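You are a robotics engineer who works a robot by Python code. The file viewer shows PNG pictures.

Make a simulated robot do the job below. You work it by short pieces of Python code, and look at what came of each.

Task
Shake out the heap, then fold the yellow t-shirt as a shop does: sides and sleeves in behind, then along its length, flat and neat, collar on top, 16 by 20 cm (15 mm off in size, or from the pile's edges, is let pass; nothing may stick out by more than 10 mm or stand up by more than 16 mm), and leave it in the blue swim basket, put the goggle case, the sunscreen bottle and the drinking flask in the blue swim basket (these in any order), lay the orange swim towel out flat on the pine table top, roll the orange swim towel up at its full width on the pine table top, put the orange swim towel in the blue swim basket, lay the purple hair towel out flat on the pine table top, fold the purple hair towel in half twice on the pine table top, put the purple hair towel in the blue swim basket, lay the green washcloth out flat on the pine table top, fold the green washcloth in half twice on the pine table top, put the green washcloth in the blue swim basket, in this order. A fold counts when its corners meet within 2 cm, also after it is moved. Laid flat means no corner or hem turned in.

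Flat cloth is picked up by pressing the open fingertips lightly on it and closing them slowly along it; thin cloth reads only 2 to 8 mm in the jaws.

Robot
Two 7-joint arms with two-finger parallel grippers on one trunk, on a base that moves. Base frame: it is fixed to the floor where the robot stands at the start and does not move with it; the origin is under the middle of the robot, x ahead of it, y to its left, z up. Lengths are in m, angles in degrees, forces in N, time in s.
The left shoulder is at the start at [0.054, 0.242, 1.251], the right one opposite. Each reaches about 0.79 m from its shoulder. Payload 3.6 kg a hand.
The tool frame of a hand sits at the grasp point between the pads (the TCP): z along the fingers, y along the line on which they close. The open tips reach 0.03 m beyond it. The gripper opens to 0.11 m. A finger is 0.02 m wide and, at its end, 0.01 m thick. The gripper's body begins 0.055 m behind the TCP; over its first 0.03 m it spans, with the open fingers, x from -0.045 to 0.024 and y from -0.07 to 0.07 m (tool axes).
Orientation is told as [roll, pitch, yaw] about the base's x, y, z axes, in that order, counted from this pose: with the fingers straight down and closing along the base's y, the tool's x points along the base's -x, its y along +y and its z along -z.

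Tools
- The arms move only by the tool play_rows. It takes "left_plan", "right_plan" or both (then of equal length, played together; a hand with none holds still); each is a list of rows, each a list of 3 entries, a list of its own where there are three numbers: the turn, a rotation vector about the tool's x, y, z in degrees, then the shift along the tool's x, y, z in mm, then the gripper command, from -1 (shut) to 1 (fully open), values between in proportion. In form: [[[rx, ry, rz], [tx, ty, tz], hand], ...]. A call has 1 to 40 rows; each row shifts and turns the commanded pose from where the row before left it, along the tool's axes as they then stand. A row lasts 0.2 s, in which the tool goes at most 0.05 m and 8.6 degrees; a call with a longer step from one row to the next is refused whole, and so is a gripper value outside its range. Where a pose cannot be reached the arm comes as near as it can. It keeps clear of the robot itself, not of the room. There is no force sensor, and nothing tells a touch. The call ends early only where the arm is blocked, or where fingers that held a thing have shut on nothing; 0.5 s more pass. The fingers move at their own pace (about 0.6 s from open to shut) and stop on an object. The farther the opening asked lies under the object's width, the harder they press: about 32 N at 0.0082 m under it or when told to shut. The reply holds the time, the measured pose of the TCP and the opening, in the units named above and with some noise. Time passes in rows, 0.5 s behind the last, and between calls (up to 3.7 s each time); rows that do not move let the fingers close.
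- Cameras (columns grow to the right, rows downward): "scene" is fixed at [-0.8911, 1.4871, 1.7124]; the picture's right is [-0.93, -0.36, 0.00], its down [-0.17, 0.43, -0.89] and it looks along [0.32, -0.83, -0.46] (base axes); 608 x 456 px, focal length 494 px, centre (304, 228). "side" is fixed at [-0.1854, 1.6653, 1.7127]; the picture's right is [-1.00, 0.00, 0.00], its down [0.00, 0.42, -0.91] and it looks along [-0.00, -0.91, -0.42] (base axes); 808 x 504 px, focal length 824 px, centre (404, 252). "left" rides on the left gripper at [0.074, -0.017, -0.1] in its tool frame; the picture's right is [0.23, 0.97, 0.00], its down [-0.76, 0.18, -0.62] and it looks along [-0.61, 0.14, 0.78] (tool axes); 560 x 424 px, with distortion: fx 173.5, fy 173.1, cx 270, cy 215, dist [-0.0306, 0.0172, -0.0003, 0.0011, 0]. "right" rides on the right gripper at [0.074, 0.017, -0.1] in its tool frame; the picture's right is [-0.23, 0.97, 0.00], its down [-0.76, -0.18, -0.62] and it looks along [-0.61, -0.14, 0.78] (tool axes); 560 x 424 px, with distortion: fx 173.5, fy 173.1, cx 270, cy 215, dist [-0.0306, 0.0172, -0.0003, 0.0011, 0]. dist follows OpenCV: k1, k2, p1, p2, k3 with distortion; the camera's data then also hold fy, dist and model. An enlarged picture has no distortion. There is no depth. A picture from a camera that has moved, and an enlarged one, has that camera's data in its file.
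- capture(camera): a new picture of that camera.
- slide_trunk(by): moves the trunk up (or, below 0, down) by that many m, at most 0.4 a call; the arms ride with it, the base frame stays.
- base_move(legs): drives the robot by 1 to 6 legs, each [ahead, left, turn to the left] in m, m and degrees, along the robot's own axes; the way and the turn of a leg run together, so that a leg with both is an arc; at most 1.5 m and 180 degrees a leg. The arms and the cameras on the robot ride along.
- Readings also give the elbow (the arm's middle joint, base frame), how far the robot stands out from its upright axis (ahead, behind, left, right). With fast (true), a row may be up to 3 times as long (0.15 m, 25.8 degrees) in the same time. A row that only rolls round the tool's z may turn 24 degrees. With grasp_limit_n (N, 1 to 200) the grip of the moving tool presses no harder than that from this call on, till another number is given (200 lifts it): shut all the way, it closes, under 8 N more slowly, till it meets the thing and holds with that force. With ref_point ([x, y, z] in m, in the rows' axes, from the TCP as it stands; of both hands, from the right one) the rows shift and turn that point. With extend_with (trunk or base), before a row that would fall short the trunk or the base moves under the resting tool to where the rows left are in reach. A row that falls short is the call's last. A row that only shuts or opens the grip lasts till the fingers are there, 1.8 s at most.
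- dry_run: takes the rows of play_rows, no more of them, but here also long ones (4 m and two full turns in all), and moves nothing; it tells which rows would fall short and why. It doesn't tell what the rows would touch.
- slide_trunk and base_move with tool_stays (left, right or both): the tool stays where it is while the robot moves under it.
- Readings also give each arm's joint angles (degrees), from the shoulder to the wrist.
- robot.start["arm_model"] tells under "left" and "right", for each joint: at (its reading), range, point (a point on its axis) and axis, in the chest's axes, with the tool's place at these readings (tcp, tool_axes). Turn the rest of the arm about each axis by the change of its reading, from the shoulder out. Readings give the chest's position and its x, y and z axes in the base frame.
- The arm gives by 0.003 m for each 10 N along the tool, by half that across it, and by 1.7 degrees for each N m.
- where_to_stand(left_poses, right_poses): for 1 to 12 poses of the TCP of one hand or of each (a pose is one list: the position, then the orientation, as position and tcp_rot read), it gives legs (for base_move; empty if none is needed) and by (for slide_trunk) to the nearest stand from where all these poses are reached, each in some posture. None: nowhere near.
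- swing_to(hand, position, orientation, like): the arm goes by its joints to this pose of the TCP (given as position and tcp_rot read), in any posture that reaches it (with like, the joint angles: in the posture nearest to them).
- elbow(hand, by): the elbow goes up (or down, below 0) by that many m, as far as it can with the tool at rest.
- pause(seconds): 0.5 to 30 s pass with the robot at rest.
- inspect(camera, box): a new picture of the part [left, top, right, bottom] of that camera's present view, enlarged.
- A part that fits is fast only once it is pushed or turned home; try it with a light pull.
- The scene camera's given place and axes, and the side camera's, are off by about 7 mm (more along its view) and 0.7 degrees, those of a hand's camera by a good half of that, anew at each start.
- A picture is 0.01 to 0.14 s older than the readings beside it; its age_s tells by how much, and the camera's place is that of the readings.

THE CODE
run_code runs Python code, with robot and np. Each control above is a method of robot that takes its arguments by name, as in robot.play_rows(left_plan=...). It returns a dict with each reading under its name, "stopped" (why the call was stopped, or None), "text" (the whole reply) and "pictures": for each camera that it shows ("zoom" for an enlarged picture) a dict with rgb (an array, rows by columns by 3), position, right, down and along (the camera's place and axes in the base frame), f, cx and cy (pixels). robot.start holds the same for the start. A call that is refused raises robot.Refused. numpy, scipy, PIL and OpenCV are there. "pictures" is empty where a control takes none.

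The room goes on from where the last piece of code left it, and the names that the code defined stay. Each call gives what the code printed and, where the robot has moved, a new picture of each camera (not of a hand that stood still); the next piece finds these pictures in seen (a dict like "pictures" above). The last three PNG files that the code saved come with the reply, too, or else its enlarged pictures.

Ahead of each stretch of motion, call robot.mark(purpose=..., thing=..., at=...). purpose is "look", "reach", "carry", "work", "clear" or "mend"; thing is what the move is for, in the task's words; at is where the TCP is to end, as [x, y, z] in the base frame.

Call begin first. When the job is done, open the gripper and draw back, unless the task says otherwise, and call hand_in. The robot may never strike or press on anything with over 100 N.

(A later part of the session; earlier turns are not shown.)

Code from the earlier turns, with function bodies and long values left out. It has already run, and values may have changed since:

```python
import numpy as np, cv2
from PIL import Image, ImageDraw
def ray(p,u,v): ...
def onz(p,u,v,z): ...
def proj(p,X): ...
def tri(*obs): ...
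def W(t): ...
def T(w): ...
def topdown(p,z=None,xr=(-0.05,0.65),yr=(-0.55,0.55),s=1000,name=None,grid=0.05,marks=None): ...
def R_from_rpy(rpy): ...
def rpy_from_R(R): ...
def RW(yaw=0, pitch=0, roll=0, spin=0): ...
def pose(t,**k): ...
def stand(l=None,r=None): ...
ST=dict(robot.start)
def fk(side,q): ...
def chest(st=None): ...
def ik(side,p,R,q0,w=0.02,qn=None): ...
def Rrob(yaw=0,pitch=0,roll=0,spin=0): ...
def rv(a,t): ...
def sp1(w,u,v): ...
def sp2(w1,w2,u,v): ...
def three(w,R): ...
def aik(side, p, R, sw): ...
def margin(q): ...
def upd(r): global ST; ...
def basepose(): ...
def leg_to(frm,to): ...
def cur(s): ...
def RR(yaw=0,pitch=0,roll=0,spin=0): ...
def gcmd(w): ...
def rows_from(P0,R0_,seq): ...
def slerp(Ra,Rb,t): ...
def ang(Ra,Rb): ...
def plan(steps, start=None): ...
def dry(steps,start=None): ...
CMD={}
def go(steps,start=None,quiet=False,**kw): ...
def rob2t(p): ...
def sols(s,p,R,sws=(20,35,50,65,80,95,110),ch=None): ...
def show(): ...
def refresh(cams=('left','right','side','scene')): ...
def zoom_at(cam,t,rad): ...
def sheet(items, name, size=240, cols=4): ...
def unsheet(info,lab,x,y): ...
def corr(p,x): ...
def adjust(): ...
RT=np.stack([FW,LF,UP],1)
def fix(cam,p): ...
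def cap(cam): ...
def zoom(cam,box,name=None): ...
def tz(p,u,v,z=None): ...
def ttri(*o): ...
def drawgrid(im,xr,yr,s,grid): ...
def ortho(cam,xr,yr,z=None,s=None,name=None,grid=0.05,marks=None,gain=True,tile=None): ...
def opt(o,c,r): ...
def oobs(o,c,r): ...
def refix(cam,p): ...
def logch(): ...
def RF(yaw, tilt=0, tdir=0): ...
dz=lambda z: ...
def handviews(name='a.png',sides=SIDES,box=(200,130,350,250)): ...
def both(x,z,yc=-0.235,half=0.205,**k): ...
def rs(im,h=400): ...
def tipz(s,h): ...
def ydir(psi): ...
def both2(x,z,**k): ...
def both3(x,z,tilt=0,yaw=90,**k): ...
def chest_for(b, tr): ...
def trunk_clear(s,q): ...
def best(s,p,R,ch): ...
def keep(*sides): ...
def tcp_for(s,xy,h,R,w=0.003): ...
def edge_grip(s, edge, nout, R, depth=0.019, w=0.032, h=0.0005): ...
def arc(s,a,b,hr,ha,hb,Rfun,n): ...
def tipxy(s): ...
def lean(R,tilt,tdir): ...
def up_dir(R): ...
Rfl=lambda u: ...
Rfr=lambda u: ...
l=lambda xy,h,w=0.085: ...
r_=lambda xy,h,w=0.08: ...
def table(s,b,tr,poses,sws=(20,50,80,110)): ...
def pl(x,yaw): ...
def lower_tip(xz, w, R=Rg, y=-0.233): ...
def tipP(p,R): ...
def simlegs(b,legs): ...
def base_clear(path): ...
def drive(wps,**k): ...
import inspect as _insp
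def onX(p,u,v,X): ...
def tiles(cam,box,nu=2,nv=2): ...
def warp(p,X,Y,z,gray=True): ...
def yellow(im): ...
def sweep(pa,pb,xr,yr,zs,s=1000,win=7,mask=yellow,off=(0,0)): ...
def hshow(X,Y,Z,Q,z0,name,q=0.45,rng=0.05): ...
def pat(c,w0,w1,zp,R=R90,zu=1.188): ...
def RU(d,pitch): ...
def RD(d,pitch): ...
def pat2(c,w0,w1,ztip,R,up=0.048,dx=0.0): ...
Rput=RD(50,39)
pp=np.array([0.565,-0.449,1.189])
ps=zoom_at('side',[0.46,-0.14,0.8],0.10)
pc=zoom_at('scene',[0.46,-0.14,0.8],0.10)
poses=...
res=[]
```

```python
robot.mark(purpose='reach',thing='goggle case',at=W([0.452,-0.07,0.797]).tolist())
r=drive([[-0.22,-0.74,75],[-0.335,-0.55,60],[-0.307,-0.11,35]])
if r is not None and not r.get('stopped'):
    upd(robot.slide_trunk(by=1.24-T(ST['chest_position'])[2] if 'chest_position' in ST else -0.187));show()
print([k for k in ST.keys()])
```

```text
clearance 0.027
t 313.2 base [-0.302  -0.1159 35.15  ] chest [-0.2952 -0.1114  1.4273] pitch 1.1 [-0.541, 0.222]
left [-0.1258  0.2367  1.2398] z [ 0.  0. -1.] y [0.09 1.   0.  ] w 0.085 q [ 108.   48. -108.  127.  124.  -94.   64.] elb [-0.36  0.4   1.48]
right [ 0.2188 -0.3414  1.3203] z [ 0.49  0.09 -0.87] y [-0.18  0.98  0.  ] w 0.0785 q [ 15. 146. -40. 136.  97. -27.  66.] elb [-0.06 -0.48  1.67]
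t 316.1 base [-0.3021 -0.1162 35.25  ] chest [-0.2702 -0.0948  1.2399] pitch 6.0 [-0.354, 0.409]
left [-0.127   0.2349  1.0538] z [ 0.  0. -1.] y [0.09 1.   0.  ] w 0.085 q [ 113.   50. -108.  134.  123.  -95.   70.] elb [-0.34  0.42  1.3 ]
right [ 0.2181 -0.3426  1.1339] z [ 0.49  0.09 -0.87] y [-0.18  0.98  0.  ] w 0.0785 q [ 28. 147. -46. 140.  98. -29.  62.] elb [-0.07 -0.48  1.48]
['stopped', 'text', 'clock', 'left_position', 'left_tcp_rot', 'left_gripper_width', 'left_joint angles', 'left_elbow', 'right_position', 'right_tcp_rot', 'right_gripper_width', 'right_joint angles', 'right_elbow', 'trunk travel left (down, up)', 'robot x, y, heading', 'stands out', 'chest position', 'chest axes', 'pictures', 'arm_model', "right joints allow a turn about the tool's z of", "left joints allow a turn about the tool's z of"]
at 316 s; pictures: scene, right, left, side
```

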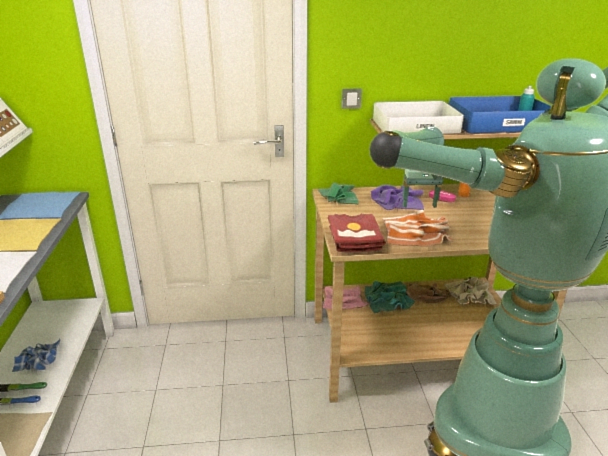

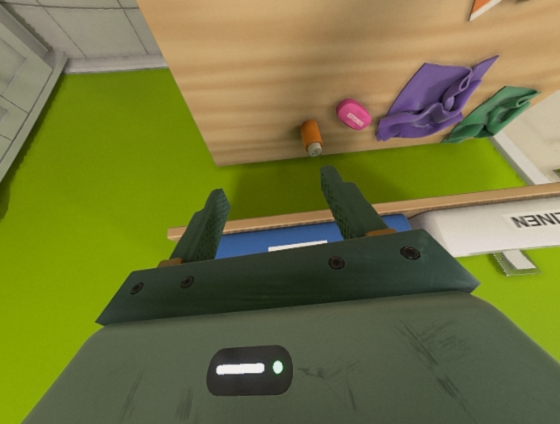

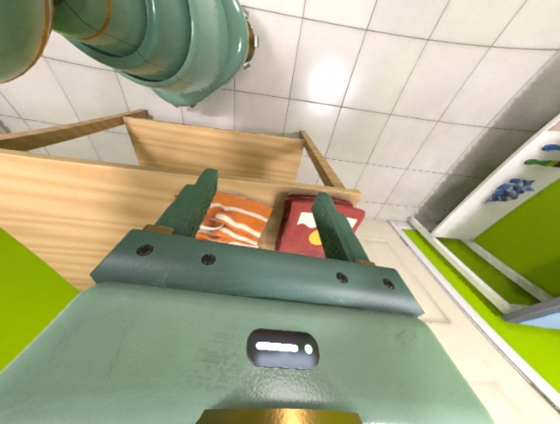

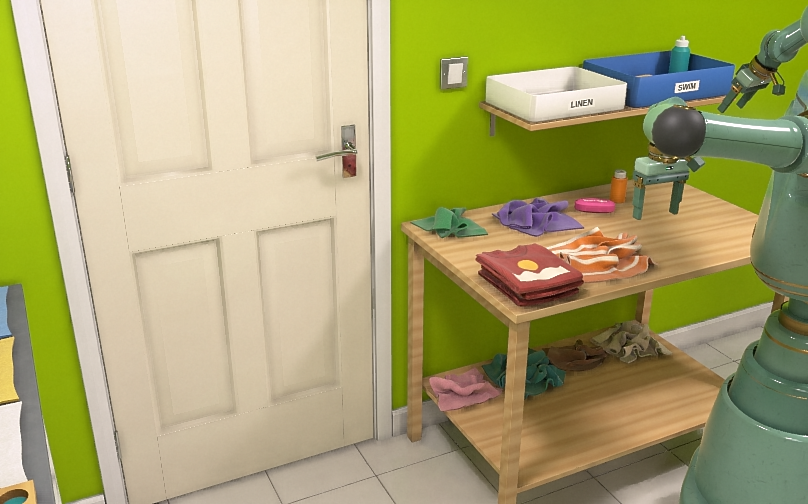

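```python
import types
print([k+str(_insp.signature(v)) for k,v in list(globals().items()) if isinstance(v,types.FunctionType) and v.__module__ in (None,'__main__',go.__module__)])
refresh()
d=ortho('right',(0.34,0.56),(-0.26,0.04),z=0.79,name='a.png',grid=0.02)
print(sols('right',[0.31,-0.215,0.92],RU(45,38)),sols('right',[0.455,-0.068,0.797],RU(45,38)))
```

```text
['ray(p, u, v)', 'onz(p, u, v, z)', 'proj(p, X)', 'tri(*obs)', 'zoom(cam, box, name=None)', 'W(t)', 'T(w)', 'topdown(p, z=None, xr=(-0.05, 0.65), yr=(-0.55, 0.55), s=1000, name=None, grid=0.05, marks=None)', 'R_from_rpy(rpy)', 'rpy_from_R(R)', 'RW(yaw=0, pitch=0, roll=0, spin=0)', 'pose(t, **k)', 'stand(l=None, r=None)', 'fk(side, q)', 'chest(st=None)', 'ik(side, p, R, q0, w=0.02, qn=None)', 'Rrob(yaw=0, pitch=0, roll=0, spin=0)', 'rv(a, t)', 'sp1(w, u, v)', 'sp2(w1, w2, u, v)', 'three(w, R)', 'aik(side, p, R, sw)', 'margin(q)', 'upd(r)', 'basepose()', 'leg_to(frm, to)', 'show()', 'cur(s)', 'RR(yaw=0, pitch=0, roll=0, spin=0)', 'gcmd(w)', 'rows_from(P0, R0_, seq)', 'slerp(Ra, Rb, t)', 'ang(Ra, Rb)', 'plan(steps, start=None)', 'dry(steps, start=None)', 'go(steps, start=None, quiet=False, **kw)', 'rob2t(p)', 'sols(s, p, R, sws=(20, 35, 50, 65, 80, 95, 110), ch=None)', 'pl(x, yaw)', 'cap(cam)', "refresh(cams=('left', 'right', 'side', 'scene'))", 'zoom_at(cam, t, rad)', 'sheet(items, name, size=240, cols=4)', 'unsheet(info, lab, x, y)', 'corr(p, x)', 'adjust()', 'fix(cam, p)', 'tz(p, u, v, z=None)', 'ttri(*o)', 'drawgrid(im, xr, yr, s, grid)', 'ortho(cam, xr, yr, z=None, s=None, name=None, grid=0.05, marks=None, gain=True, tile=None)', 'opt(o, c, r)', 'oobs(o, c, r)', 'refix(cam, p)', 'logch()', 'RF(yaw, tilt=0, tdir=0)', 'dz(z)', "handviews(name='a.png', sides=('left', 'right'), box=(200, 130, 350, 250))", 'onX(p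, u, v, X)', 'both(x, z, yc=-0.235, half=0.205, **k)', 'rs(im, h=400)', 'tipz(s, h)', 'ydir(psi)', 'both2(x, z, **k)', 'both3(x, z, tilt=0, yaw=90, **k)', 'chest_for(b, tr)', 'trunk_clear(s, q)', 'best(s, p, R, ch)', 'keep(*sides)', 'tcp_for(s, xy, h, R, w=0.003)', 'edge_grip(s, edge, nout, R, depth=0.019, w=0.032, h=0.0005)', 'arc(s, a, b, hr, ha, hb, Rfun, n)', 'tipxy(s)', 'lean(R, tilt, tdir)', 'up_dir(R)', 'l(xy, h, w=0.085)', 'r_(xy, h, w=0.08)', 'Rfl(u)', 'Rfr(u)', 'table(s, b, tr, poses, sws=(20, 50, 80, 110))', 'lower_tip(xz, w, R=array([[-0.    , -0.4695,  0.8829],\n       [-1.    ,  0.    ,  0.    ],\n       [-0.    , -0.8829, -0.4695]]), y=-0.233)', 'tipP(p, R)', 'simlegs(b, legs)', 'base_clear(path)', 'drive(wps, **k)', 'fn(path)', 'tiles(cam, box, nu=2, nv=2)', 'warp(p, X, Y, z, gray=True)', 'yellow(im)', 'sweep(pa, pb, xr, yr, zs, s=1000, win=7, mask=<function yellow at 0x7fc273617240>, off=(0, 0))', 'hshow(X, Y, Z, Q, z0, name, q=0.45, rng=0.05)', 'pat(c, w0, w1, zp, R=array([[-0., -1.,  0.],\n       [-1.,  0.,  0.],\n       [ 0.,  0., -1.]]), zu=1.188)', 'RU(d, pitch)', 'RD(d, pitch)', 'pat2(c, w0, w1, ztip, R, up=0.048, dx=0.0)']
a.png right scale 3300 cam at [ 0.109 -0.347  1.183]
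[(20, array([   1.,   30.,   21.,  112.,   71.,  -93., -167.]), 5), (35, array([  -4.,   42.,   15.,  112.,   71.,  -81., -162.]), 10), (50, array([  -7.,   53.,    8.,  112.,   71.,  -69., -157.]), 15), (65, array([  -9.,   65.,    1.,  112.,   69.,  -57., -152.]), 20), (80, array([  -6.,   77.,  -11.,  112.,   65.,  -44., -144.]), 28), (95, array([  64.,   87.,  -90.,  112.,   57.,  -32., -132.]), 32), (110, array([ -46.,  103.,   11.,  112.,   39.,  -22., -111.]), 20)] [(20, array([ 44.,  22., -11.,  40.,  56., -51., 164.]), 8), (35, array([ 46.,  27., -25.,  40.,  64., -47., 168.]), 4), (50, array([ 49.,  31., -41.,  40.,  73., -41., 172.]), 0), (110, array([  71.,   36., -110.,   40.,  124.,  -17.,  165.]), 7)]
at 316 s; pictures: a.png
```

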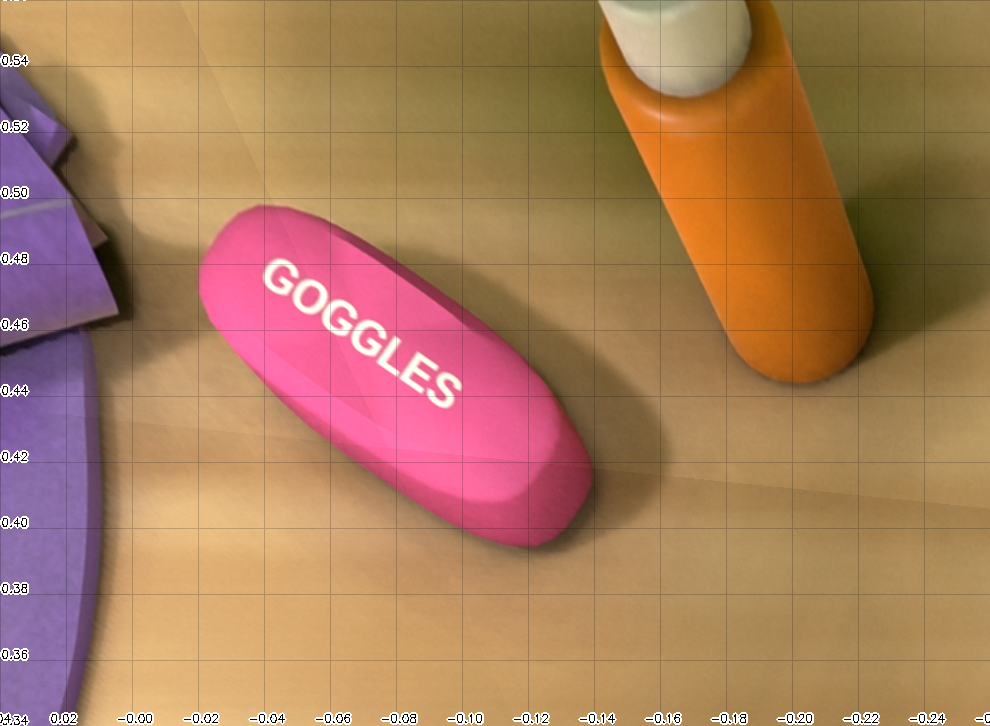

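```python
def armpts(s,q,ch=None):
    cp,cR=ch or chest();p,R,pts,ax=fk(s,q);f=lambda x:T(cp+cR@x)
    return f(p),RT.T@cR@R,f(pts[1]),f(pts[3]),f(pts[5])
def boxd(x,lo,hi): return np.linalg.norm(np.maximum(0,np.maximum(np.array(lo)-x,x-np.array(hi))))
def shelf_clear(s,q,ch=None):
    p,R,S,E,Wr=armpts(s,q,ch);P=[E+(Wr-E)*t for t in np.linspace(0,1,12)]+[S+(E-S)*t for t in (0.5,0.75)]
    return min(boxd(x,(0.364,-0.505,1.084),(0.635,0.24,1.191)) for x in P)
def allsols(s,p,R,sws=(35,50,65,80,95,110,125),ch=None):
    cp,cR=ch or chest();out=[]
    for sw in sws:
        for q in aik(s,cR.T@(W(p)-cp),cR.T@RT@R,sw):
            if q[1]<130 and q[2]*(1 if s=='right' else 1)<60: out.append((sw,q))
    return out
for n_,p,R in [('pre',[0.33,-0.2,0.92],RU(46,38)),('case',[0.455,-0.068,0.797],RU(46,38)),('mid',[0.28,-0.40,1.15],RU(12,38)),('put',[0.50,-0.41,1.128],RU(12,38)),('sun',[0.482,-0.192,0.835],RU(5,42)),('sunput',[0.41,-0.455,1.17],RU(-35,42))]:
    print(n_)
    for sw,q in allsols('right',p,R,sws=(35,65,95,125)): print('   ',sw,q.round(0),round(margin(q)),round(shelf_clear('right',q),3),round(trunk_clear('right',q),3))
```

```text
pre
    35 [   2.   42.   10.  108.   72.  -81. -163.] 9 0.116 0.131
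    35 [   2.   42.   10.  108. -154.   81.  -29.] 10 0.116 0.131
    65 [   2.   66.   -8.  108.   71.  -56. -153.] 19 0.116 0.166
    65 [   2.   66.   -8.  108. -139.   56.   -4.] 25 0.116 0.166
    95 [  75.   83.  -99.  108.   62.  -32. -137.] 35 0.116 0.184
    95 [  75.   83.  -99.  108. -134.   32.   27.] 30 0.116 0.184
    125 [-48. 116.   6. 108.  11. -14. -76.] 18 0.116 0.18
case
    35 [ 46.  27. -25.  40.  66. -47. 166.] 6 0.126 0.135
    35 [  46.   27.  -25.   40. -139.   47.  -38.] 25 0.126 0.135
    65 [ 54.  34. -58.  40.  84. -36. 171.] 1 0.117 0.148
    65 [  54.   34.  -58.   40. -114.   36.  -27.] 38 0.117 0.148
    95 [ 65.  36. -93.  40. 109. -24. 168.] 4 0.105 0.156
    95 [ 65.  36. -93.  40. -83.  24. -24.] 38 0.105 0.156
    125 [  76.   33. -128.   40.  157.  -14.  143.] 7 0.094 0.158
    125 [  76.   33. -128.   40.  -30.   14.  -44.] 19 0.094 0.158
mid
    35 [ 142.  121. -103.  127.  105. -111. -119.] 17 0.226 0.158
    35 [ 142.  121. -103.  127. -147.  111.  -11.] 17 0.226 0.158
    65 [  91.  121.  -75.  127.  101.  -76. -126.] 17 0.226 0.158
    65 [  91.  121.  -75.  127. -122.   76.   11.] 17 0.226 0.158
put
    35 [  40.   71.   -2.   70.   87.  -91. -150.] 22 0.073 0.182
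    35 [  40.   71.   -2.   70. -147.   91.  -25.] 17 0.073 0.182
    65 [  97.   85.  -84.   70.  101.  -70. -152.] 20 0.084 0.183
    65 [  97.   85.  -84.   70. -117.   70.  -11.] 47 0.084 0.183
    95 [ -14.  108.    4.   70.  120.  -49. -160.] 12 0.087 0.177
    95 [-14. 108.   4.  70. -85.  49.  -6.] 39 0.087 0.177
    125 [-19. 124. -17.  70. -41.  32. -20.] 23 0.087 0.164
sun
    35 [  34.   35.  -17.   62.   30.  -58. -129.] 43 0.108 0.137
    65 [  45.   47.  -50.   62.   40.  -51. -110.] 60 0.103 0.159
    95 [ 66.  52. -93.  62.  46. -41. -91.] 54 0.089 0.172
    95 [  66.   52.  -93.   62. -156.   41.   67.] 8 0.089 0.172
    125 [  87.   46. -134.   62.   46.  -30.  -69.] 13 0.075 0.174
    125 [  87.   46. -134.   62. -149.   30.   96.] 13 0.075 0.174
sunput
    35 [  17.   71.   21.   98.   80. -130.  -79.] 34 0.131 0.178
    65 [  73.   95.  -56.   98.   87. -106.  -76.] 46 0.133 0.18
    65 [  73.   95.  -56.   98. -160.  106.   37.] 4 0.134 0.18
    95 [ 17. 114. -21.  98.  93. -79. -76.] 33 0.133 0.166
    95 [  17.  114.  -21.   98. -133.   79.   59.] 31 0.134 0.166
at 316 s; pictures: none, as the robot has not moved
```

```python
def simswing(s,q1,n=10):
    q0=np.array(ST[s+'_joint angles'],float)
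    for t in np.linspace(0,1,n+1):
        q=q0+(np.array(q1)-q0)*t;p,R,S,E,Wr=armpts(s,q)
        cam=p+R@np.array([0.09,0,-0.1]);tip=p+R[:,2]*0.03
        print(round(t,1),'tip',tip.round(2),'cam',cam.round(2),'elb',E.round(2),'shelf',round(min(boxd(x,(0.364,-0.505,1.084),(0.635,0.24,1.191)) for x in (cam,tip,Wr,p-R[:,2]*0.08+R[:,1]*0.07,p-R[:,2]*0.08-R[:,1]*0.07)),3))
def rpy_t(R): return [float(x) for x in rpy_from_R(RT@R)]
print(rpy_t(cur('right')[1]),ST['right_tcp_rot'])
pre=[0.30,-0.225,0.90];Rc=RU(46,38)
cand=[(sw,q) for sw,q in allsols('right',pre,Rc,sws=(80,90,100)) if q[5]>0]
for sw,q in cand: print(sw,q.round(0))
simswing('right',cand[1][1])
```

```text
[0.20000000000000345, -30.099999999999984, -53.60000000000001] [0.2, -30.1, -53.6]
80 [ -13.   75.   -7.  112. -139.   41.   11.]
90 [  -1.   83.  -25.  112. -140.   33.   24.]
100 [  91.   86. -123.  112. -146.   26.   40.]
0.0 tip [ 0.23 -0.34  1.11] cam [ 0.09 -0.37  1.18] elb [-0.07 -0.48  1.48] shelf 0.132
0.1 tip [ 0.27 -0.31  1.11] cam [ 0.14 -0.38  1.16] elb [-0.04 -0.49  1.46] shelf 0.09
0.2 tip [ 0.3  -0.27  1.11] cam [ 0.19 -0.38  1.14] elb [-0.01 -0.5   1.44] shelf 0.066
0.3 tip [ 0.31 -0.23  1.1 ] cam [ 0.24 -0.37  1.13] elb [ 0.02 -0.5   1.41] shelf 0.058
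0.4 tip [ 0.3  -0.19  1.09] cam [ 0.28 -0.34  1.12] elb [ 0.04 -0.51  1.39] shelf 0.064
0.5 tip [ 0.29 -0.17  1.06] cam [ 0.3  -0.32  1.12] elb [ 0.06 -0.51  1.36] shelf 0.059
0.6 tip [ 0.28 -0.16  1.03] cam [ 0.32 -0.29  1.11] elb [ 0.07 -0.52  1.32] shelf 0.043
0.7 tip [ 0.27 -0.16  0.99] cam [ 0.33 -0.26  1.1 ] elb [ 0.08 -0.52  1.29] shelf 0.038
0.8 tip [ 0.27 -0.17  0.95] cam [ 0.32 -0.24  1.08] elb [ 0.08 -0.52  1.25] shelf 0.04
0.9 tip [ 0.29 -0.19  0.91] cam [ 0.32 -0.23  1.06] elb [ 0.08 -0.52  1.22] shelf 0.053
1.0 tip [ 0.31 -0.21  0.88] cam [ 0.31 -0.22  1.03] elb [ 0.08 -0.52  1.19] shelf 0.076
at 316 s; pictures: none, as the robot has not moved
```

```python
pre=[0.255,-0.265,0.875]
cand=[(sw,q) for sw,q in allsols('right',pre,Rc,sws=(70,80,90)) if q[5]>0]
for sw,q in cand: print(sw,q.round(0),round(margin(q)),round(trunk_clear('right',q),3))
qq=cand[1][1];simswing('right',qq)
```

```text
70 [ -35.   62.   15.  117. -140.   44.   -2.] 24 0.156
80 [ -40.   69.   14.  117. -142.   36.   10.] 22 0.166
90 [ -47.   77.   15.  117. -147.   29.   26.] 17 0.173
0.0 tip [ 0.23 -0.34  1.11] cam [ 0.09 -0.37  1.18] elb [-0.07 -0.48  1.48] shelf 0.132
0.1 tip [ 0.27 -0.29  1.1 ] cam [ 0.14 -0.37  1.15] elb [-0.02 -0.48  1.46] shelf 0.096
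0.2 tip [ 0.28 -0.22  1.09] cam [ 0.19 -0.35  1.13] elb [ 0.02 -0.49  1.43] shelf 0.083
0.3 tip [ 0.27 -0.16  1.07] cam [ 0.24 -0.31  1.11] elb [ 0.05 -0.49  1.4 ] shelf 0.079
0.4 tip [ 0.25 -0.12  1.06] cam [ 0.27 -0.28  1.09] elb [ 0.08 -0.49  1.36] shelf 0.095
0.5 tip [ 0.23 -0.1   1.04] cam [ 0.28 -0.24  1.08] elb [ 0.09 -0.5   1.32] shelf 0.08
0.6 tip [ 0.21 -0.09  1.01] cam [ 0.29 -0.22  1.08] elb [ 0.1  -0.51  1.28] shelf 0.075
0.7 tip [ 0.21 -0.11  0.97] cam [ 0.29 -0.21  1.07] elb [ 0.09 -0.52  1.24] shelf 0.078
0.8 tip [ 0.22 -0.13  0.93] cam [ 0.28 -0.21  1.06] elb [ 0.07 -0.53  1.2 ] shelf 0.087
0.9 tip [ 0.24 -0.18  0.89] cam [ 0.27 -0.23  1.04] elb [ 0.04 -0.54  1.17] shelf 0.103
1.0 tip [ 0.27 -0.25  0.85] cam [ 0.26 -0.26  1.01] elb [ 0.01 -0.55  1.15] shelf 0.127
at 316 s; pictures: none, as the robot has not moved
```

```python
r=upd(robot.swing_to(hand='right',position=W(pre).tolist(),orientation=rpy_t(Rc),like=[float(x) for x in qq]));show()
CMD['right']=cur('right')
a46=np.array([np.cos(np.radians(50)),np.sin(np.radians(50)),0])
cc=np.array([0.447,-0.078,0.0])
s10=[dict(right=(cc-a46*0.05+dz(0.865),Rc,0.078))]
rr=dry(s10+[dict(right=(cc+a46*0.004+dz(0.797),Rc,0.078))])
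if 'every row' in rr['text']:
    go(s10);show();refresh()
    d=ortho('right',(0.34,0.56),(-0.26,0.04),z=0.79,name='a.png',grid=0.02)
    ps=zoom_at('side',[0.44,-0.12,0.84],0.14);Image.fromarray(ps['rgb']).save('b.png')
```

```text
t 321.7 base [-0.3021 -0.1162 35.25  ] chest [-0.27   -0.0945  1.2401] pitch 6.0 [-0.354, 0.409]
left [-0.1261  0.2353  1.0533] z [ 0.  0. -1.] y [0.09 1.   0.  ] w 0.085 q [ 113.   50. -108.  133.  123.  -95.   69.] elb [-0.34  0.42  1.29]
right [ 0.2547 -0.2641  0.8745] z [ 0.43  0.45 -0.79] y [ 0.72 -0.7  -0.  ] w 0.0785 q [ -39.   67.   14.  117. -141.   38.    7.] elb [ 0.   -0.55  1.14]
dry(9 rows): every row is in reach
right err mm [ 0.3 -0.5  0.4] deg 0.3 w 0.0785
t 323.5 base [-0.3021 -0.1162 35.25  ] chest [-0.2703 -0.0948  1.2402] pitch 6.0 [-0.354, 0.409]
left [-0.1263  0.2349  1.0535] z [ 0.  0. -1.] y [0.09 1.   0.  ] w 0.085 q [ 113.   50. -108.  133.  123.  -95.   69.] elb [-0.34  0.42  1.29]
right [ 0.4152 -0.1168  0.8654] z [ 0.43  0.44 -0.79] y [ 0.72 -0.69  0.  ] w 0.0785 q [  34.   47.  -31.   76. -141.   56.  -16.] elb [ 0.11 -0.38  1.05]
a.png right scale 3300 cam at [ 0.425 -0.129  0.986]
at 324 s; pictures: scene, right, side, a.png, b.png
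```

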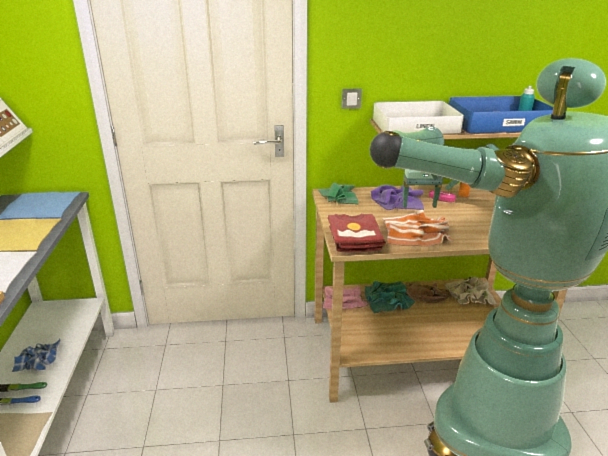

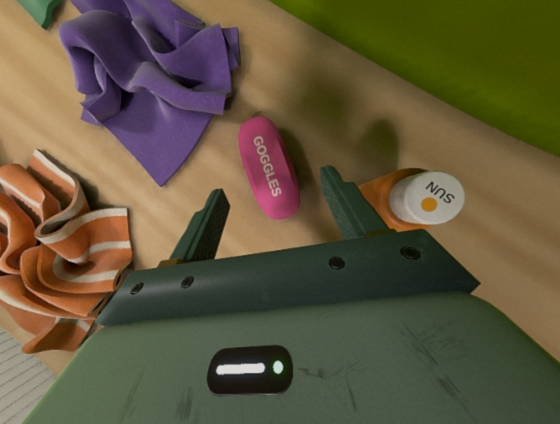

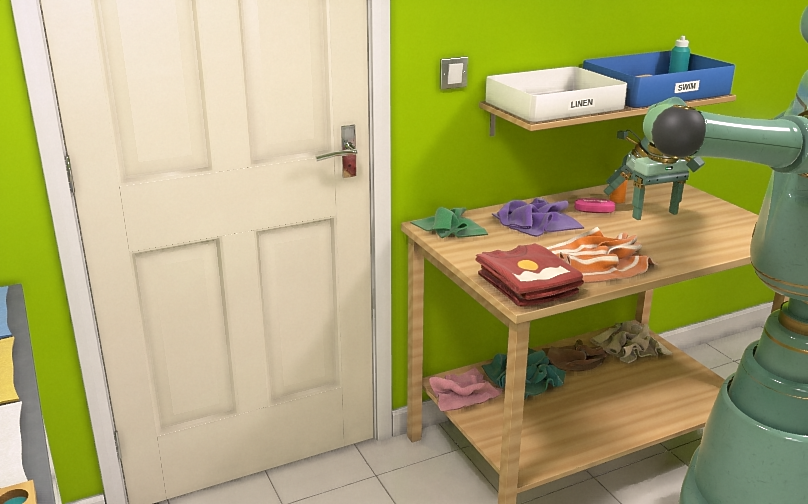

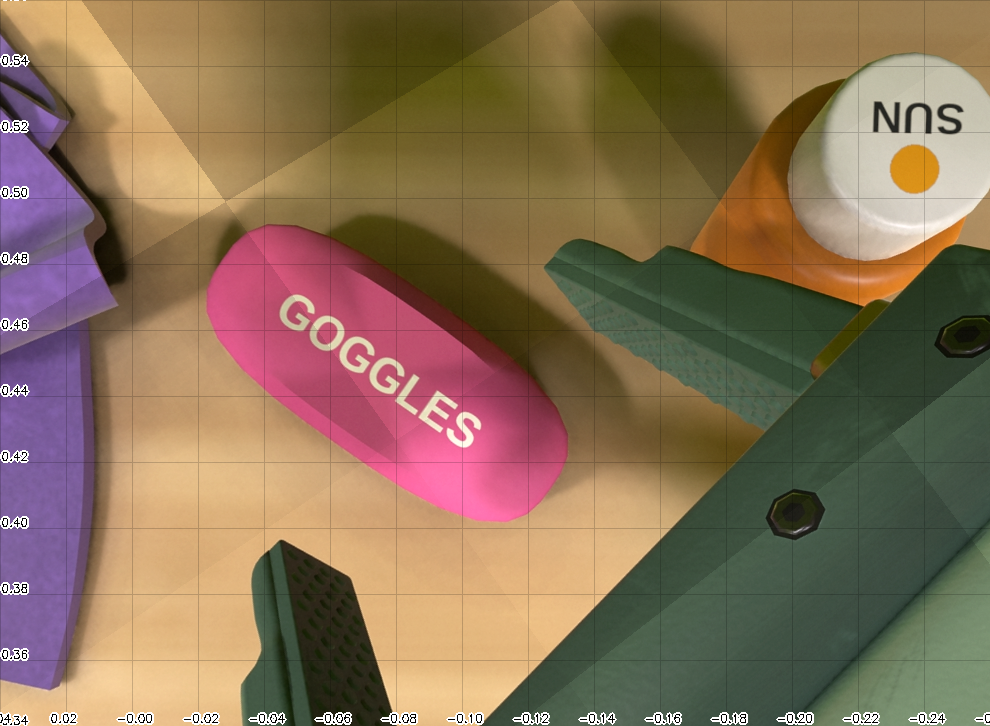

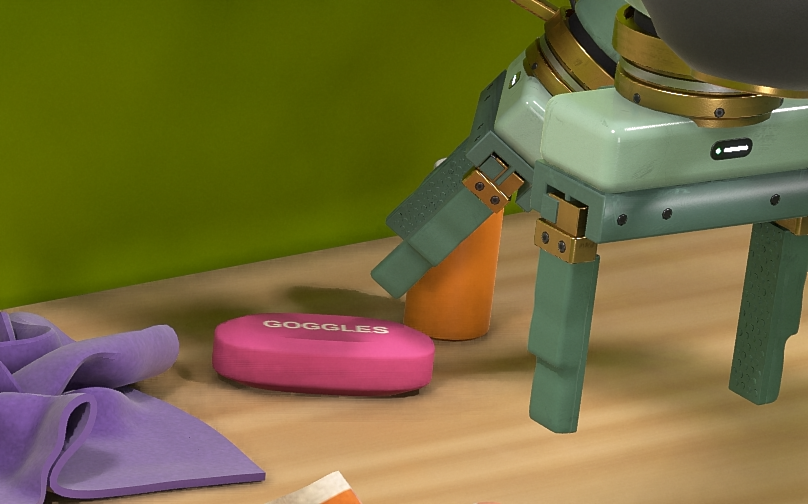

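```python
gc=np.array([0.4415,-0.0835,0.803]);Rk=RU(8,38)
g1=[dict(right=(gc+dz(0.02)-a46*0.005,Rc,0.078),v=0.025),dict(right=(gc,Rc,0.078),v=0.012)]
c1=[dict(right=(gc+dz(0.03)-a46*0.005,Rc),v=0.02),dict(right=([0.36,-0.16,0.87],Rc),v=0.04),dict(right=([0.28,-0.27,0.92],RU(25,38))),dict(right=([0.26,-0.37,1.05],RU(12,38)),v=0.048),dict(right=([0.265,-0.405,1.22],Rk),v=0.048),dict(right=([0.31,-0.407,1.265],Rk)),dict(right=([0.46,-0.407,1.262],Rk)),dict(right=([0.486,-0.407,1.23],Rk),v=0.03)]
rr=dry(g1+c1+[dict(right=([0.486,-0.407,1.137],Rk))])
if 'every row' in rr['text']:
    go(g1)
    go([dict(right=(None,None,0.0),n=1)],start=keep('right'),grasp_limit_n=12);show()
    refresh();ps=zoom_at('side',[0.44,-0.12,0.84],0.14);Image.fromarray(ps['rgb']).save('b.png')
    if 0.04<ST['right_gripper_width']<0.065:
        robot.mark(purpose='carry',thing='goggle case',at=W([0.486,-0.407,1.137]).tolist())
        go(c1,start=keep('right'));show();refresh()
        d=ortho('right',(0.35,0.65),(-0.52,-0.28),z=1.125,name='a.png',grid=0.02,tile=1)
        ps=zoom_at('side',[0.48,-0.4,1.22],0.14);Image.fromarray(ps['rgb']).save('c.png')
```

```text
dry(33 rows): every row is in reach
right err mm [-0.7  0.3 -0.7] deg 0.3 w 0.0785
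right err mm [-1.  -0.  -0.6] deg 0.3 w 0.0533
t 327.5 base [-0.3021 -0.1162 35.25  ] chest [-0.27   -0.0945  1.2401] pitch 6.0 [-0.354, 0.409]
left [-0.1261  0.2354  1.0533] z [ 0.  0. -1.] y [0.09 1.   0.  ] w 0.085 q [ 113.   50. -108.  133.  123.  -95.   69.] elb [-0.34  0.42  1.29]
right [ 0.4405 -0.0835  0.8024] z [ 0.43  0.45 -0.78] y [ 0.72 -0.69  0.  ] w 0.0533 q [  42.   34.  -33.   52. -136.   46.  -28.] elb [ 0.12 -0.31  1.04]
right err mm [-0.1  0.4 -0.7] deg 0.1 w 0.0526
t 333.5 base [-0.3021 -0.1161 35.25  ] chest [-0.2706 -0.0951  1.2437] pitch 5.8 [-0.354, 0.409]
left [-0.1258  0.2352  1.0533] z [ 0.  0. -1.] y [0.09 1.   0.  ] w 0.085 q [ 112.   50. -108.  133.  122.  -95.   70.] elb [-0.34  0.42  1.29]
right [ 0.4859 -0.4066  1.2293] z [ 0.61  0.09 -0.79] y [ 0.14 -0.99 -0.  ] w 0.0526 q [ -52.   98.   80.   70. -128.   89.  -13.] elb [ 0.11 -0.5   1.28]
a.png right scale 2600 cam at [ 0.486 -0.422  1.35 ]
at 333 s; pictures: scene, right, side, b.png, a.png, c.png
```

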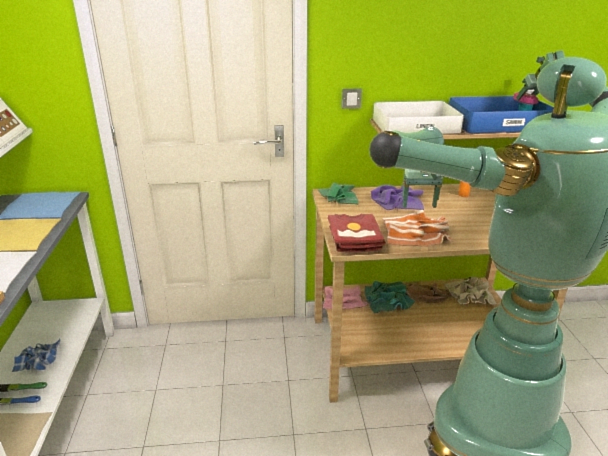

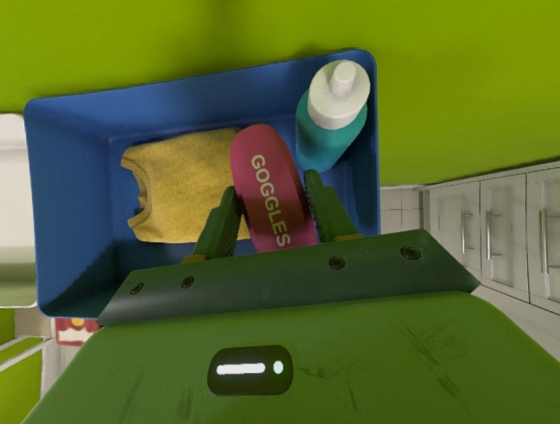

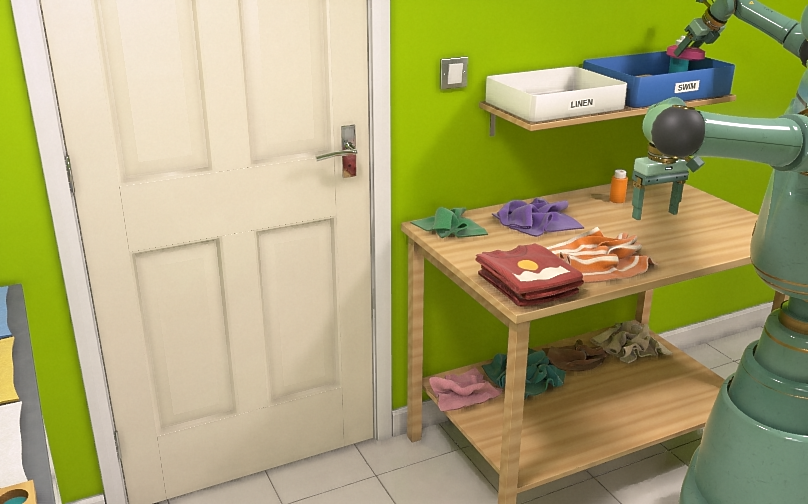

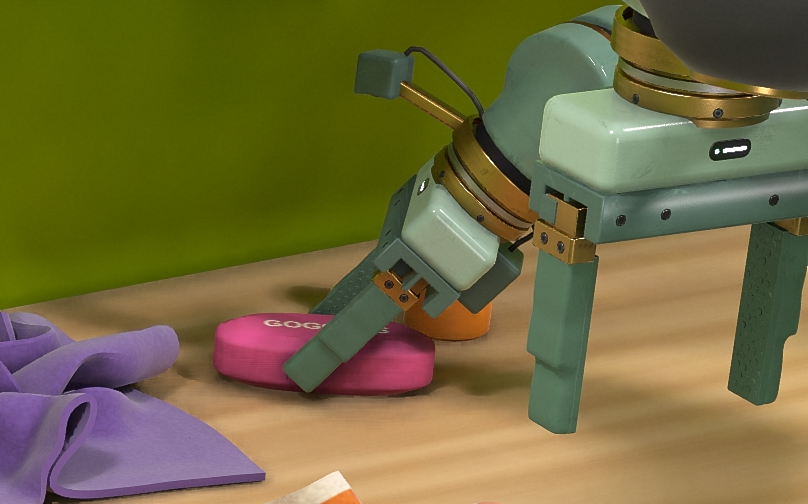

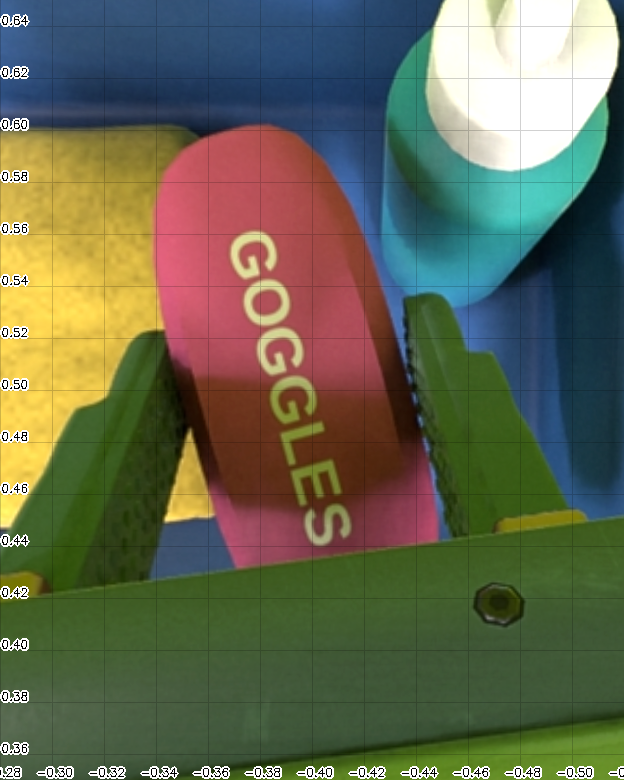

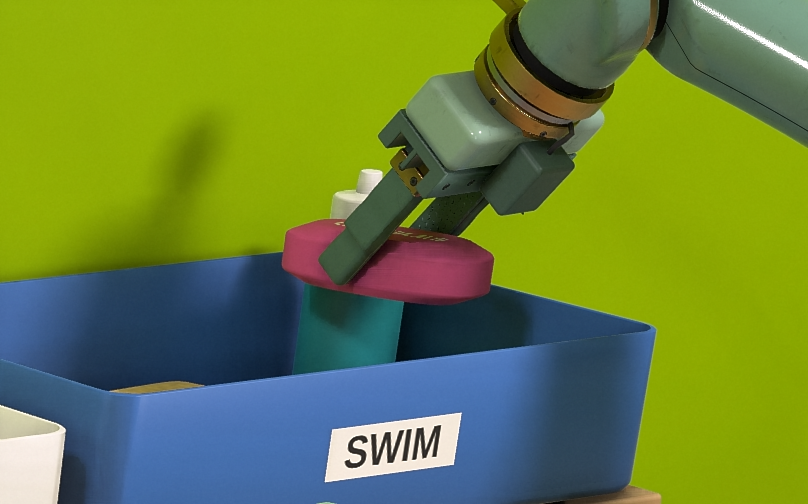

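```python
Rk=RU(6,38);pk=np.array([0.486,-0.410,1.137])
go([dict(right=(pk+dz(0.02),Rk),v=0.028),dict(right=(pk,Rk),v=0.008)],start=keep('right'))
robot.mark(purpose='clear',thing='goggle case',at=W([0.43,-0.40,1.27]).tolist())
go([dict(right=(pk+[0,-0.002,0.0005],Rk,0.061),n=2),dict(right=(pk+[-0.004,-0.002,0.045],Rk,0.062),v=0.02),dict(right=([0.45,-0.405,1.26],Rk,0.075),v=0.04)],start=keep('right'),grasp_limit_n=200);show();refresh()
d=ortho('right',(0.35,0.65),(-0.52,-0.10),z=1.125,name='a.png',grid=0.02,tile=1)
```

```text
right err mm [-0.7  0.7  0. ] deg 0.2 w 0.0526
right err mm [-1.   0.2 -0.2] deg 0.1 w 0.0752
t 337.3 base [-0.3021 -0.1162 35.25  ] chest [-0.271  -0.095   1.2437] pitch 5.8 [-0.357, 0.406]
left [-0.1261  0.2354  1.0533] z [ 0.  0. -1.] y [0.09 1.   0.  ] w 0.085 q [ 112.   50. -108.  133.  122.  -95.   70.] elb [-0.34  0.42  1.29]
right [ 0.449  -0.4048  1.2598] z [ 0.61  0.07 -0.79] y [ 0.11 -0.99  0.  ] w 0.0752 q [ -42.   94.   77.   80. -137.  100.  -12.] elb [ 0.1  -0.51  1.27]
a.png right scale 2300 cam at [ 0.448 -0.42   1.381]
at 337 s; pictures: scene, right, side, a.png
```

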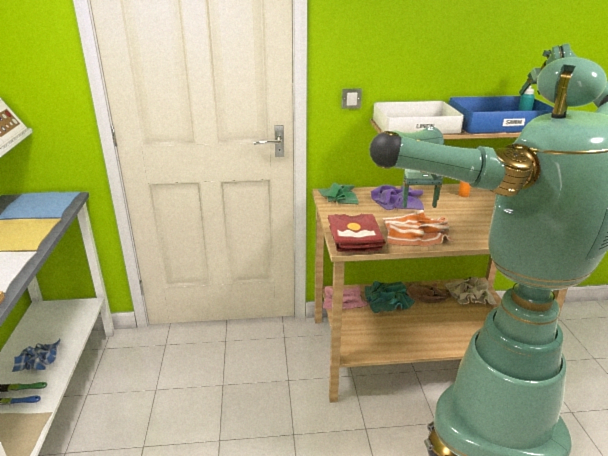

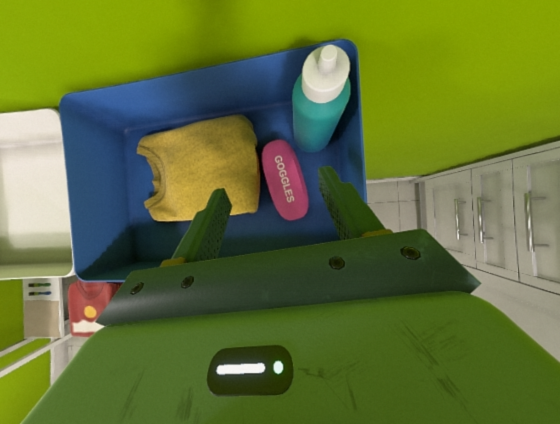

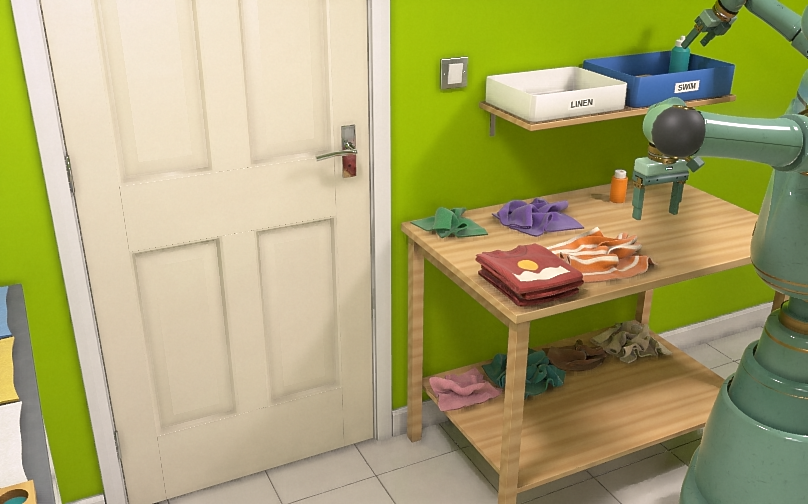

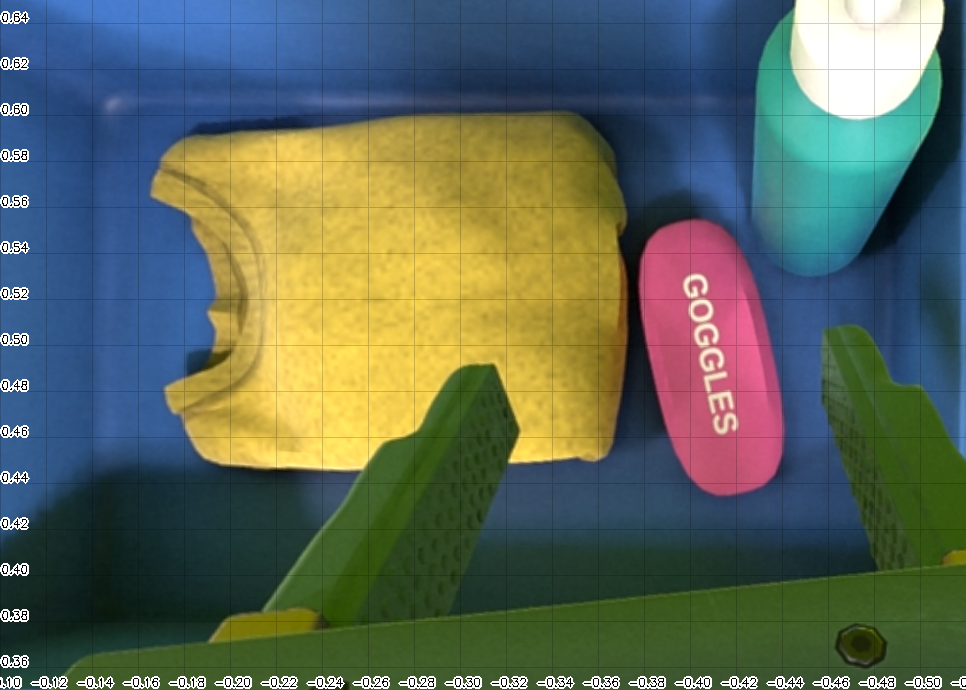

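```python
Rs_=RU(28,40);Rsp=RU(0,40);a28=np.array([np.cos(np.radians(28)),np.sin(np.radians(28)),0])
sc=np.array([0.4825,-0.192,0]);gs=sc-a28*0.0116+dz(0.851)
robot.mark(purpose='reach',thing='sunscreen bottle',at=W(gs).tolist())
s11=[dict(right=([0.32,-0.40,1.255],RU(8,38),0.075),v=0.048),dict(right=([0.275,-0.39,1.19],RU(14,39))),dict(right=([0.275,-0.33,0.96],Rs_),v=0.048),dict(right=([0.32,-0.285,0.895],Rs_)),dict(right=(gs-a28*0.055+dz(0.022),Rs_))]
c2=[dict(right=(gs+dz(0.025),Rs_),v=0.02),dict(right=([0.35,-0.27,0.90],RU(24,40))),dict(right=([0.29,-0.35,0.96],RU(16,40))),dict(right=([0.285,-0.43,1.24],RU(4,40)),v=0.048),dict(right=([0.32,-0.445,1.295],Rsp)),dict(right=([0.39,-0.447,1.295],Rsp)),dict(right=([0.402,-0.447,1.265],Rsp),v=0.03)]
rr=dry(s11+[dict(right=(gs,Rs_))]+c2+[dict(right=([0.402,-0.447,1.186],Rsp))])
if 'every row' in rr['text']:
    go(s11);show();refresh()
    pS=zoom('right',[190,80,370,260],'a.png')
    for z in (0.869,): print(proj(pS,W(sc+dz(z))))
```

```text
dry(43 rows): every row is in reach
right err mm [ 0.4 -0.7 -1. ] deg 0.2 w 0.0752
t 341.7 base [-0.3021 -0.1162 35.25  ] chest [-0.2709 -0.0951  1.2438] pitch 5.8 [-0.357, 0.406]
left [-0.1261  0.2354  1.0533] z [ 0.  0. -1.] y [0.09 1.   0.  ] w 0.085 q [ 112.   50. -108.  133.  122.  -95.   70.] elb [-0.34  0.42  1.29]
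right [ 0.4241 -0.2239  0.872 ] z [ 0.57  0.3  -0.77] y [ 0.47 -0.88  0.  ] w 0.0752 q [  16.   44.   -3.   84. -157.   62.  -11.] elb [ 0.06 -0.42  1.02]
[[224.7167 102.4744]]
at 342 s; pictures: scene, right, side, a.png
```

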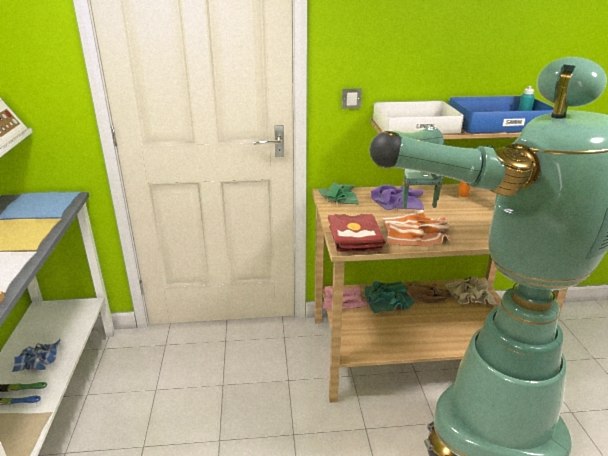

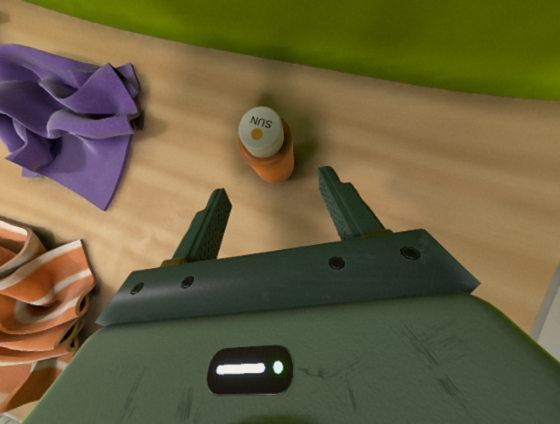

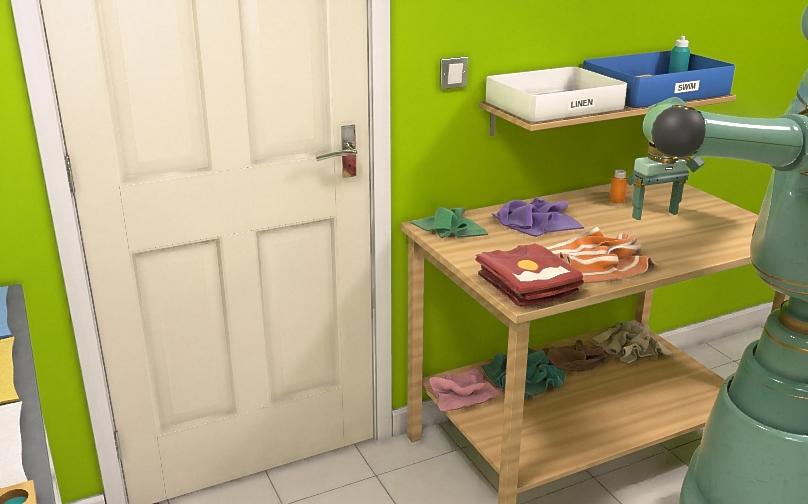

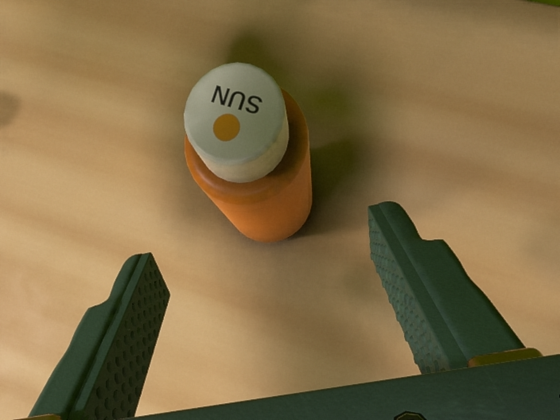

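```python
m=tz(pS,234,113,0.869);print(m)
sc=np.array([m[0],m[1],0]);gs=sc-a28*0.0116+dz(0.850)
go([dict(right=(gs,Rs_,0.072),v=0.02)])
go([dict(right=(None,None,0.0),n=1)],start=keep('right'),grasp_limit_n=9)
c2[0]=dict(right=(gs+dz(0.025),Rs_),v=0.02)
if 0.036<ST['right_gripper_width']<0.052:
    robot.mark(purpose='carry',thing='sunscreen bottle',at=W([0.402,-0.447,1.185]).tolist())
    go(c2,start=keep('right'));show();refresh()
    d=ortho('right',(0.35,0.55),(-0.52,-0.32),z=1.191,name='a.png',grid=0.02,tile=1)
    ps=zoom_at('side',[0.42,-0.44,1.22],0.12);Image.fromarray(ps['rgb']).save('c.png')
```

```text
[ 0.48  -0.196  0.869]
right err mm [-0.1  0.4  0.8] deg 0.1 w 0.0724
right err mm [-0.2 -0.   0.6] deg 0.1 w 0.0464
right err mm [ 0.3 -0.8 -0.3] deg 0.4 w 0.0464
t 350.1 base [-0.3021 -0.1161 35.25  ] chest [-0.2709 -0.0951  1.2433] pitch 5.8 [-0.357, 0.406]
left [-0.1261  0.2353  1.0534] z [ 0.  0. -1.] y [0.09 1.   0.  ] w 0.085 q [ 112.   50. -108.  133.  123.  -95.   70.] elb [-0.34  0.42  1.29]
right [ 0.4023 -0.4478  1.2647] z [ 0.65  0.   -0.76] y [ 0.01 -1.    0.  ] w 0.0464 q [ -56.   84.   97.   91. -146.  108.  -11.] elb [ 0.06 -0.54  1.24]
a.png right scale 3900 cam at [ 0.396 -0.463  1.386]
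at 350 s; pictures: scene, right, side, a.png, c.png
```

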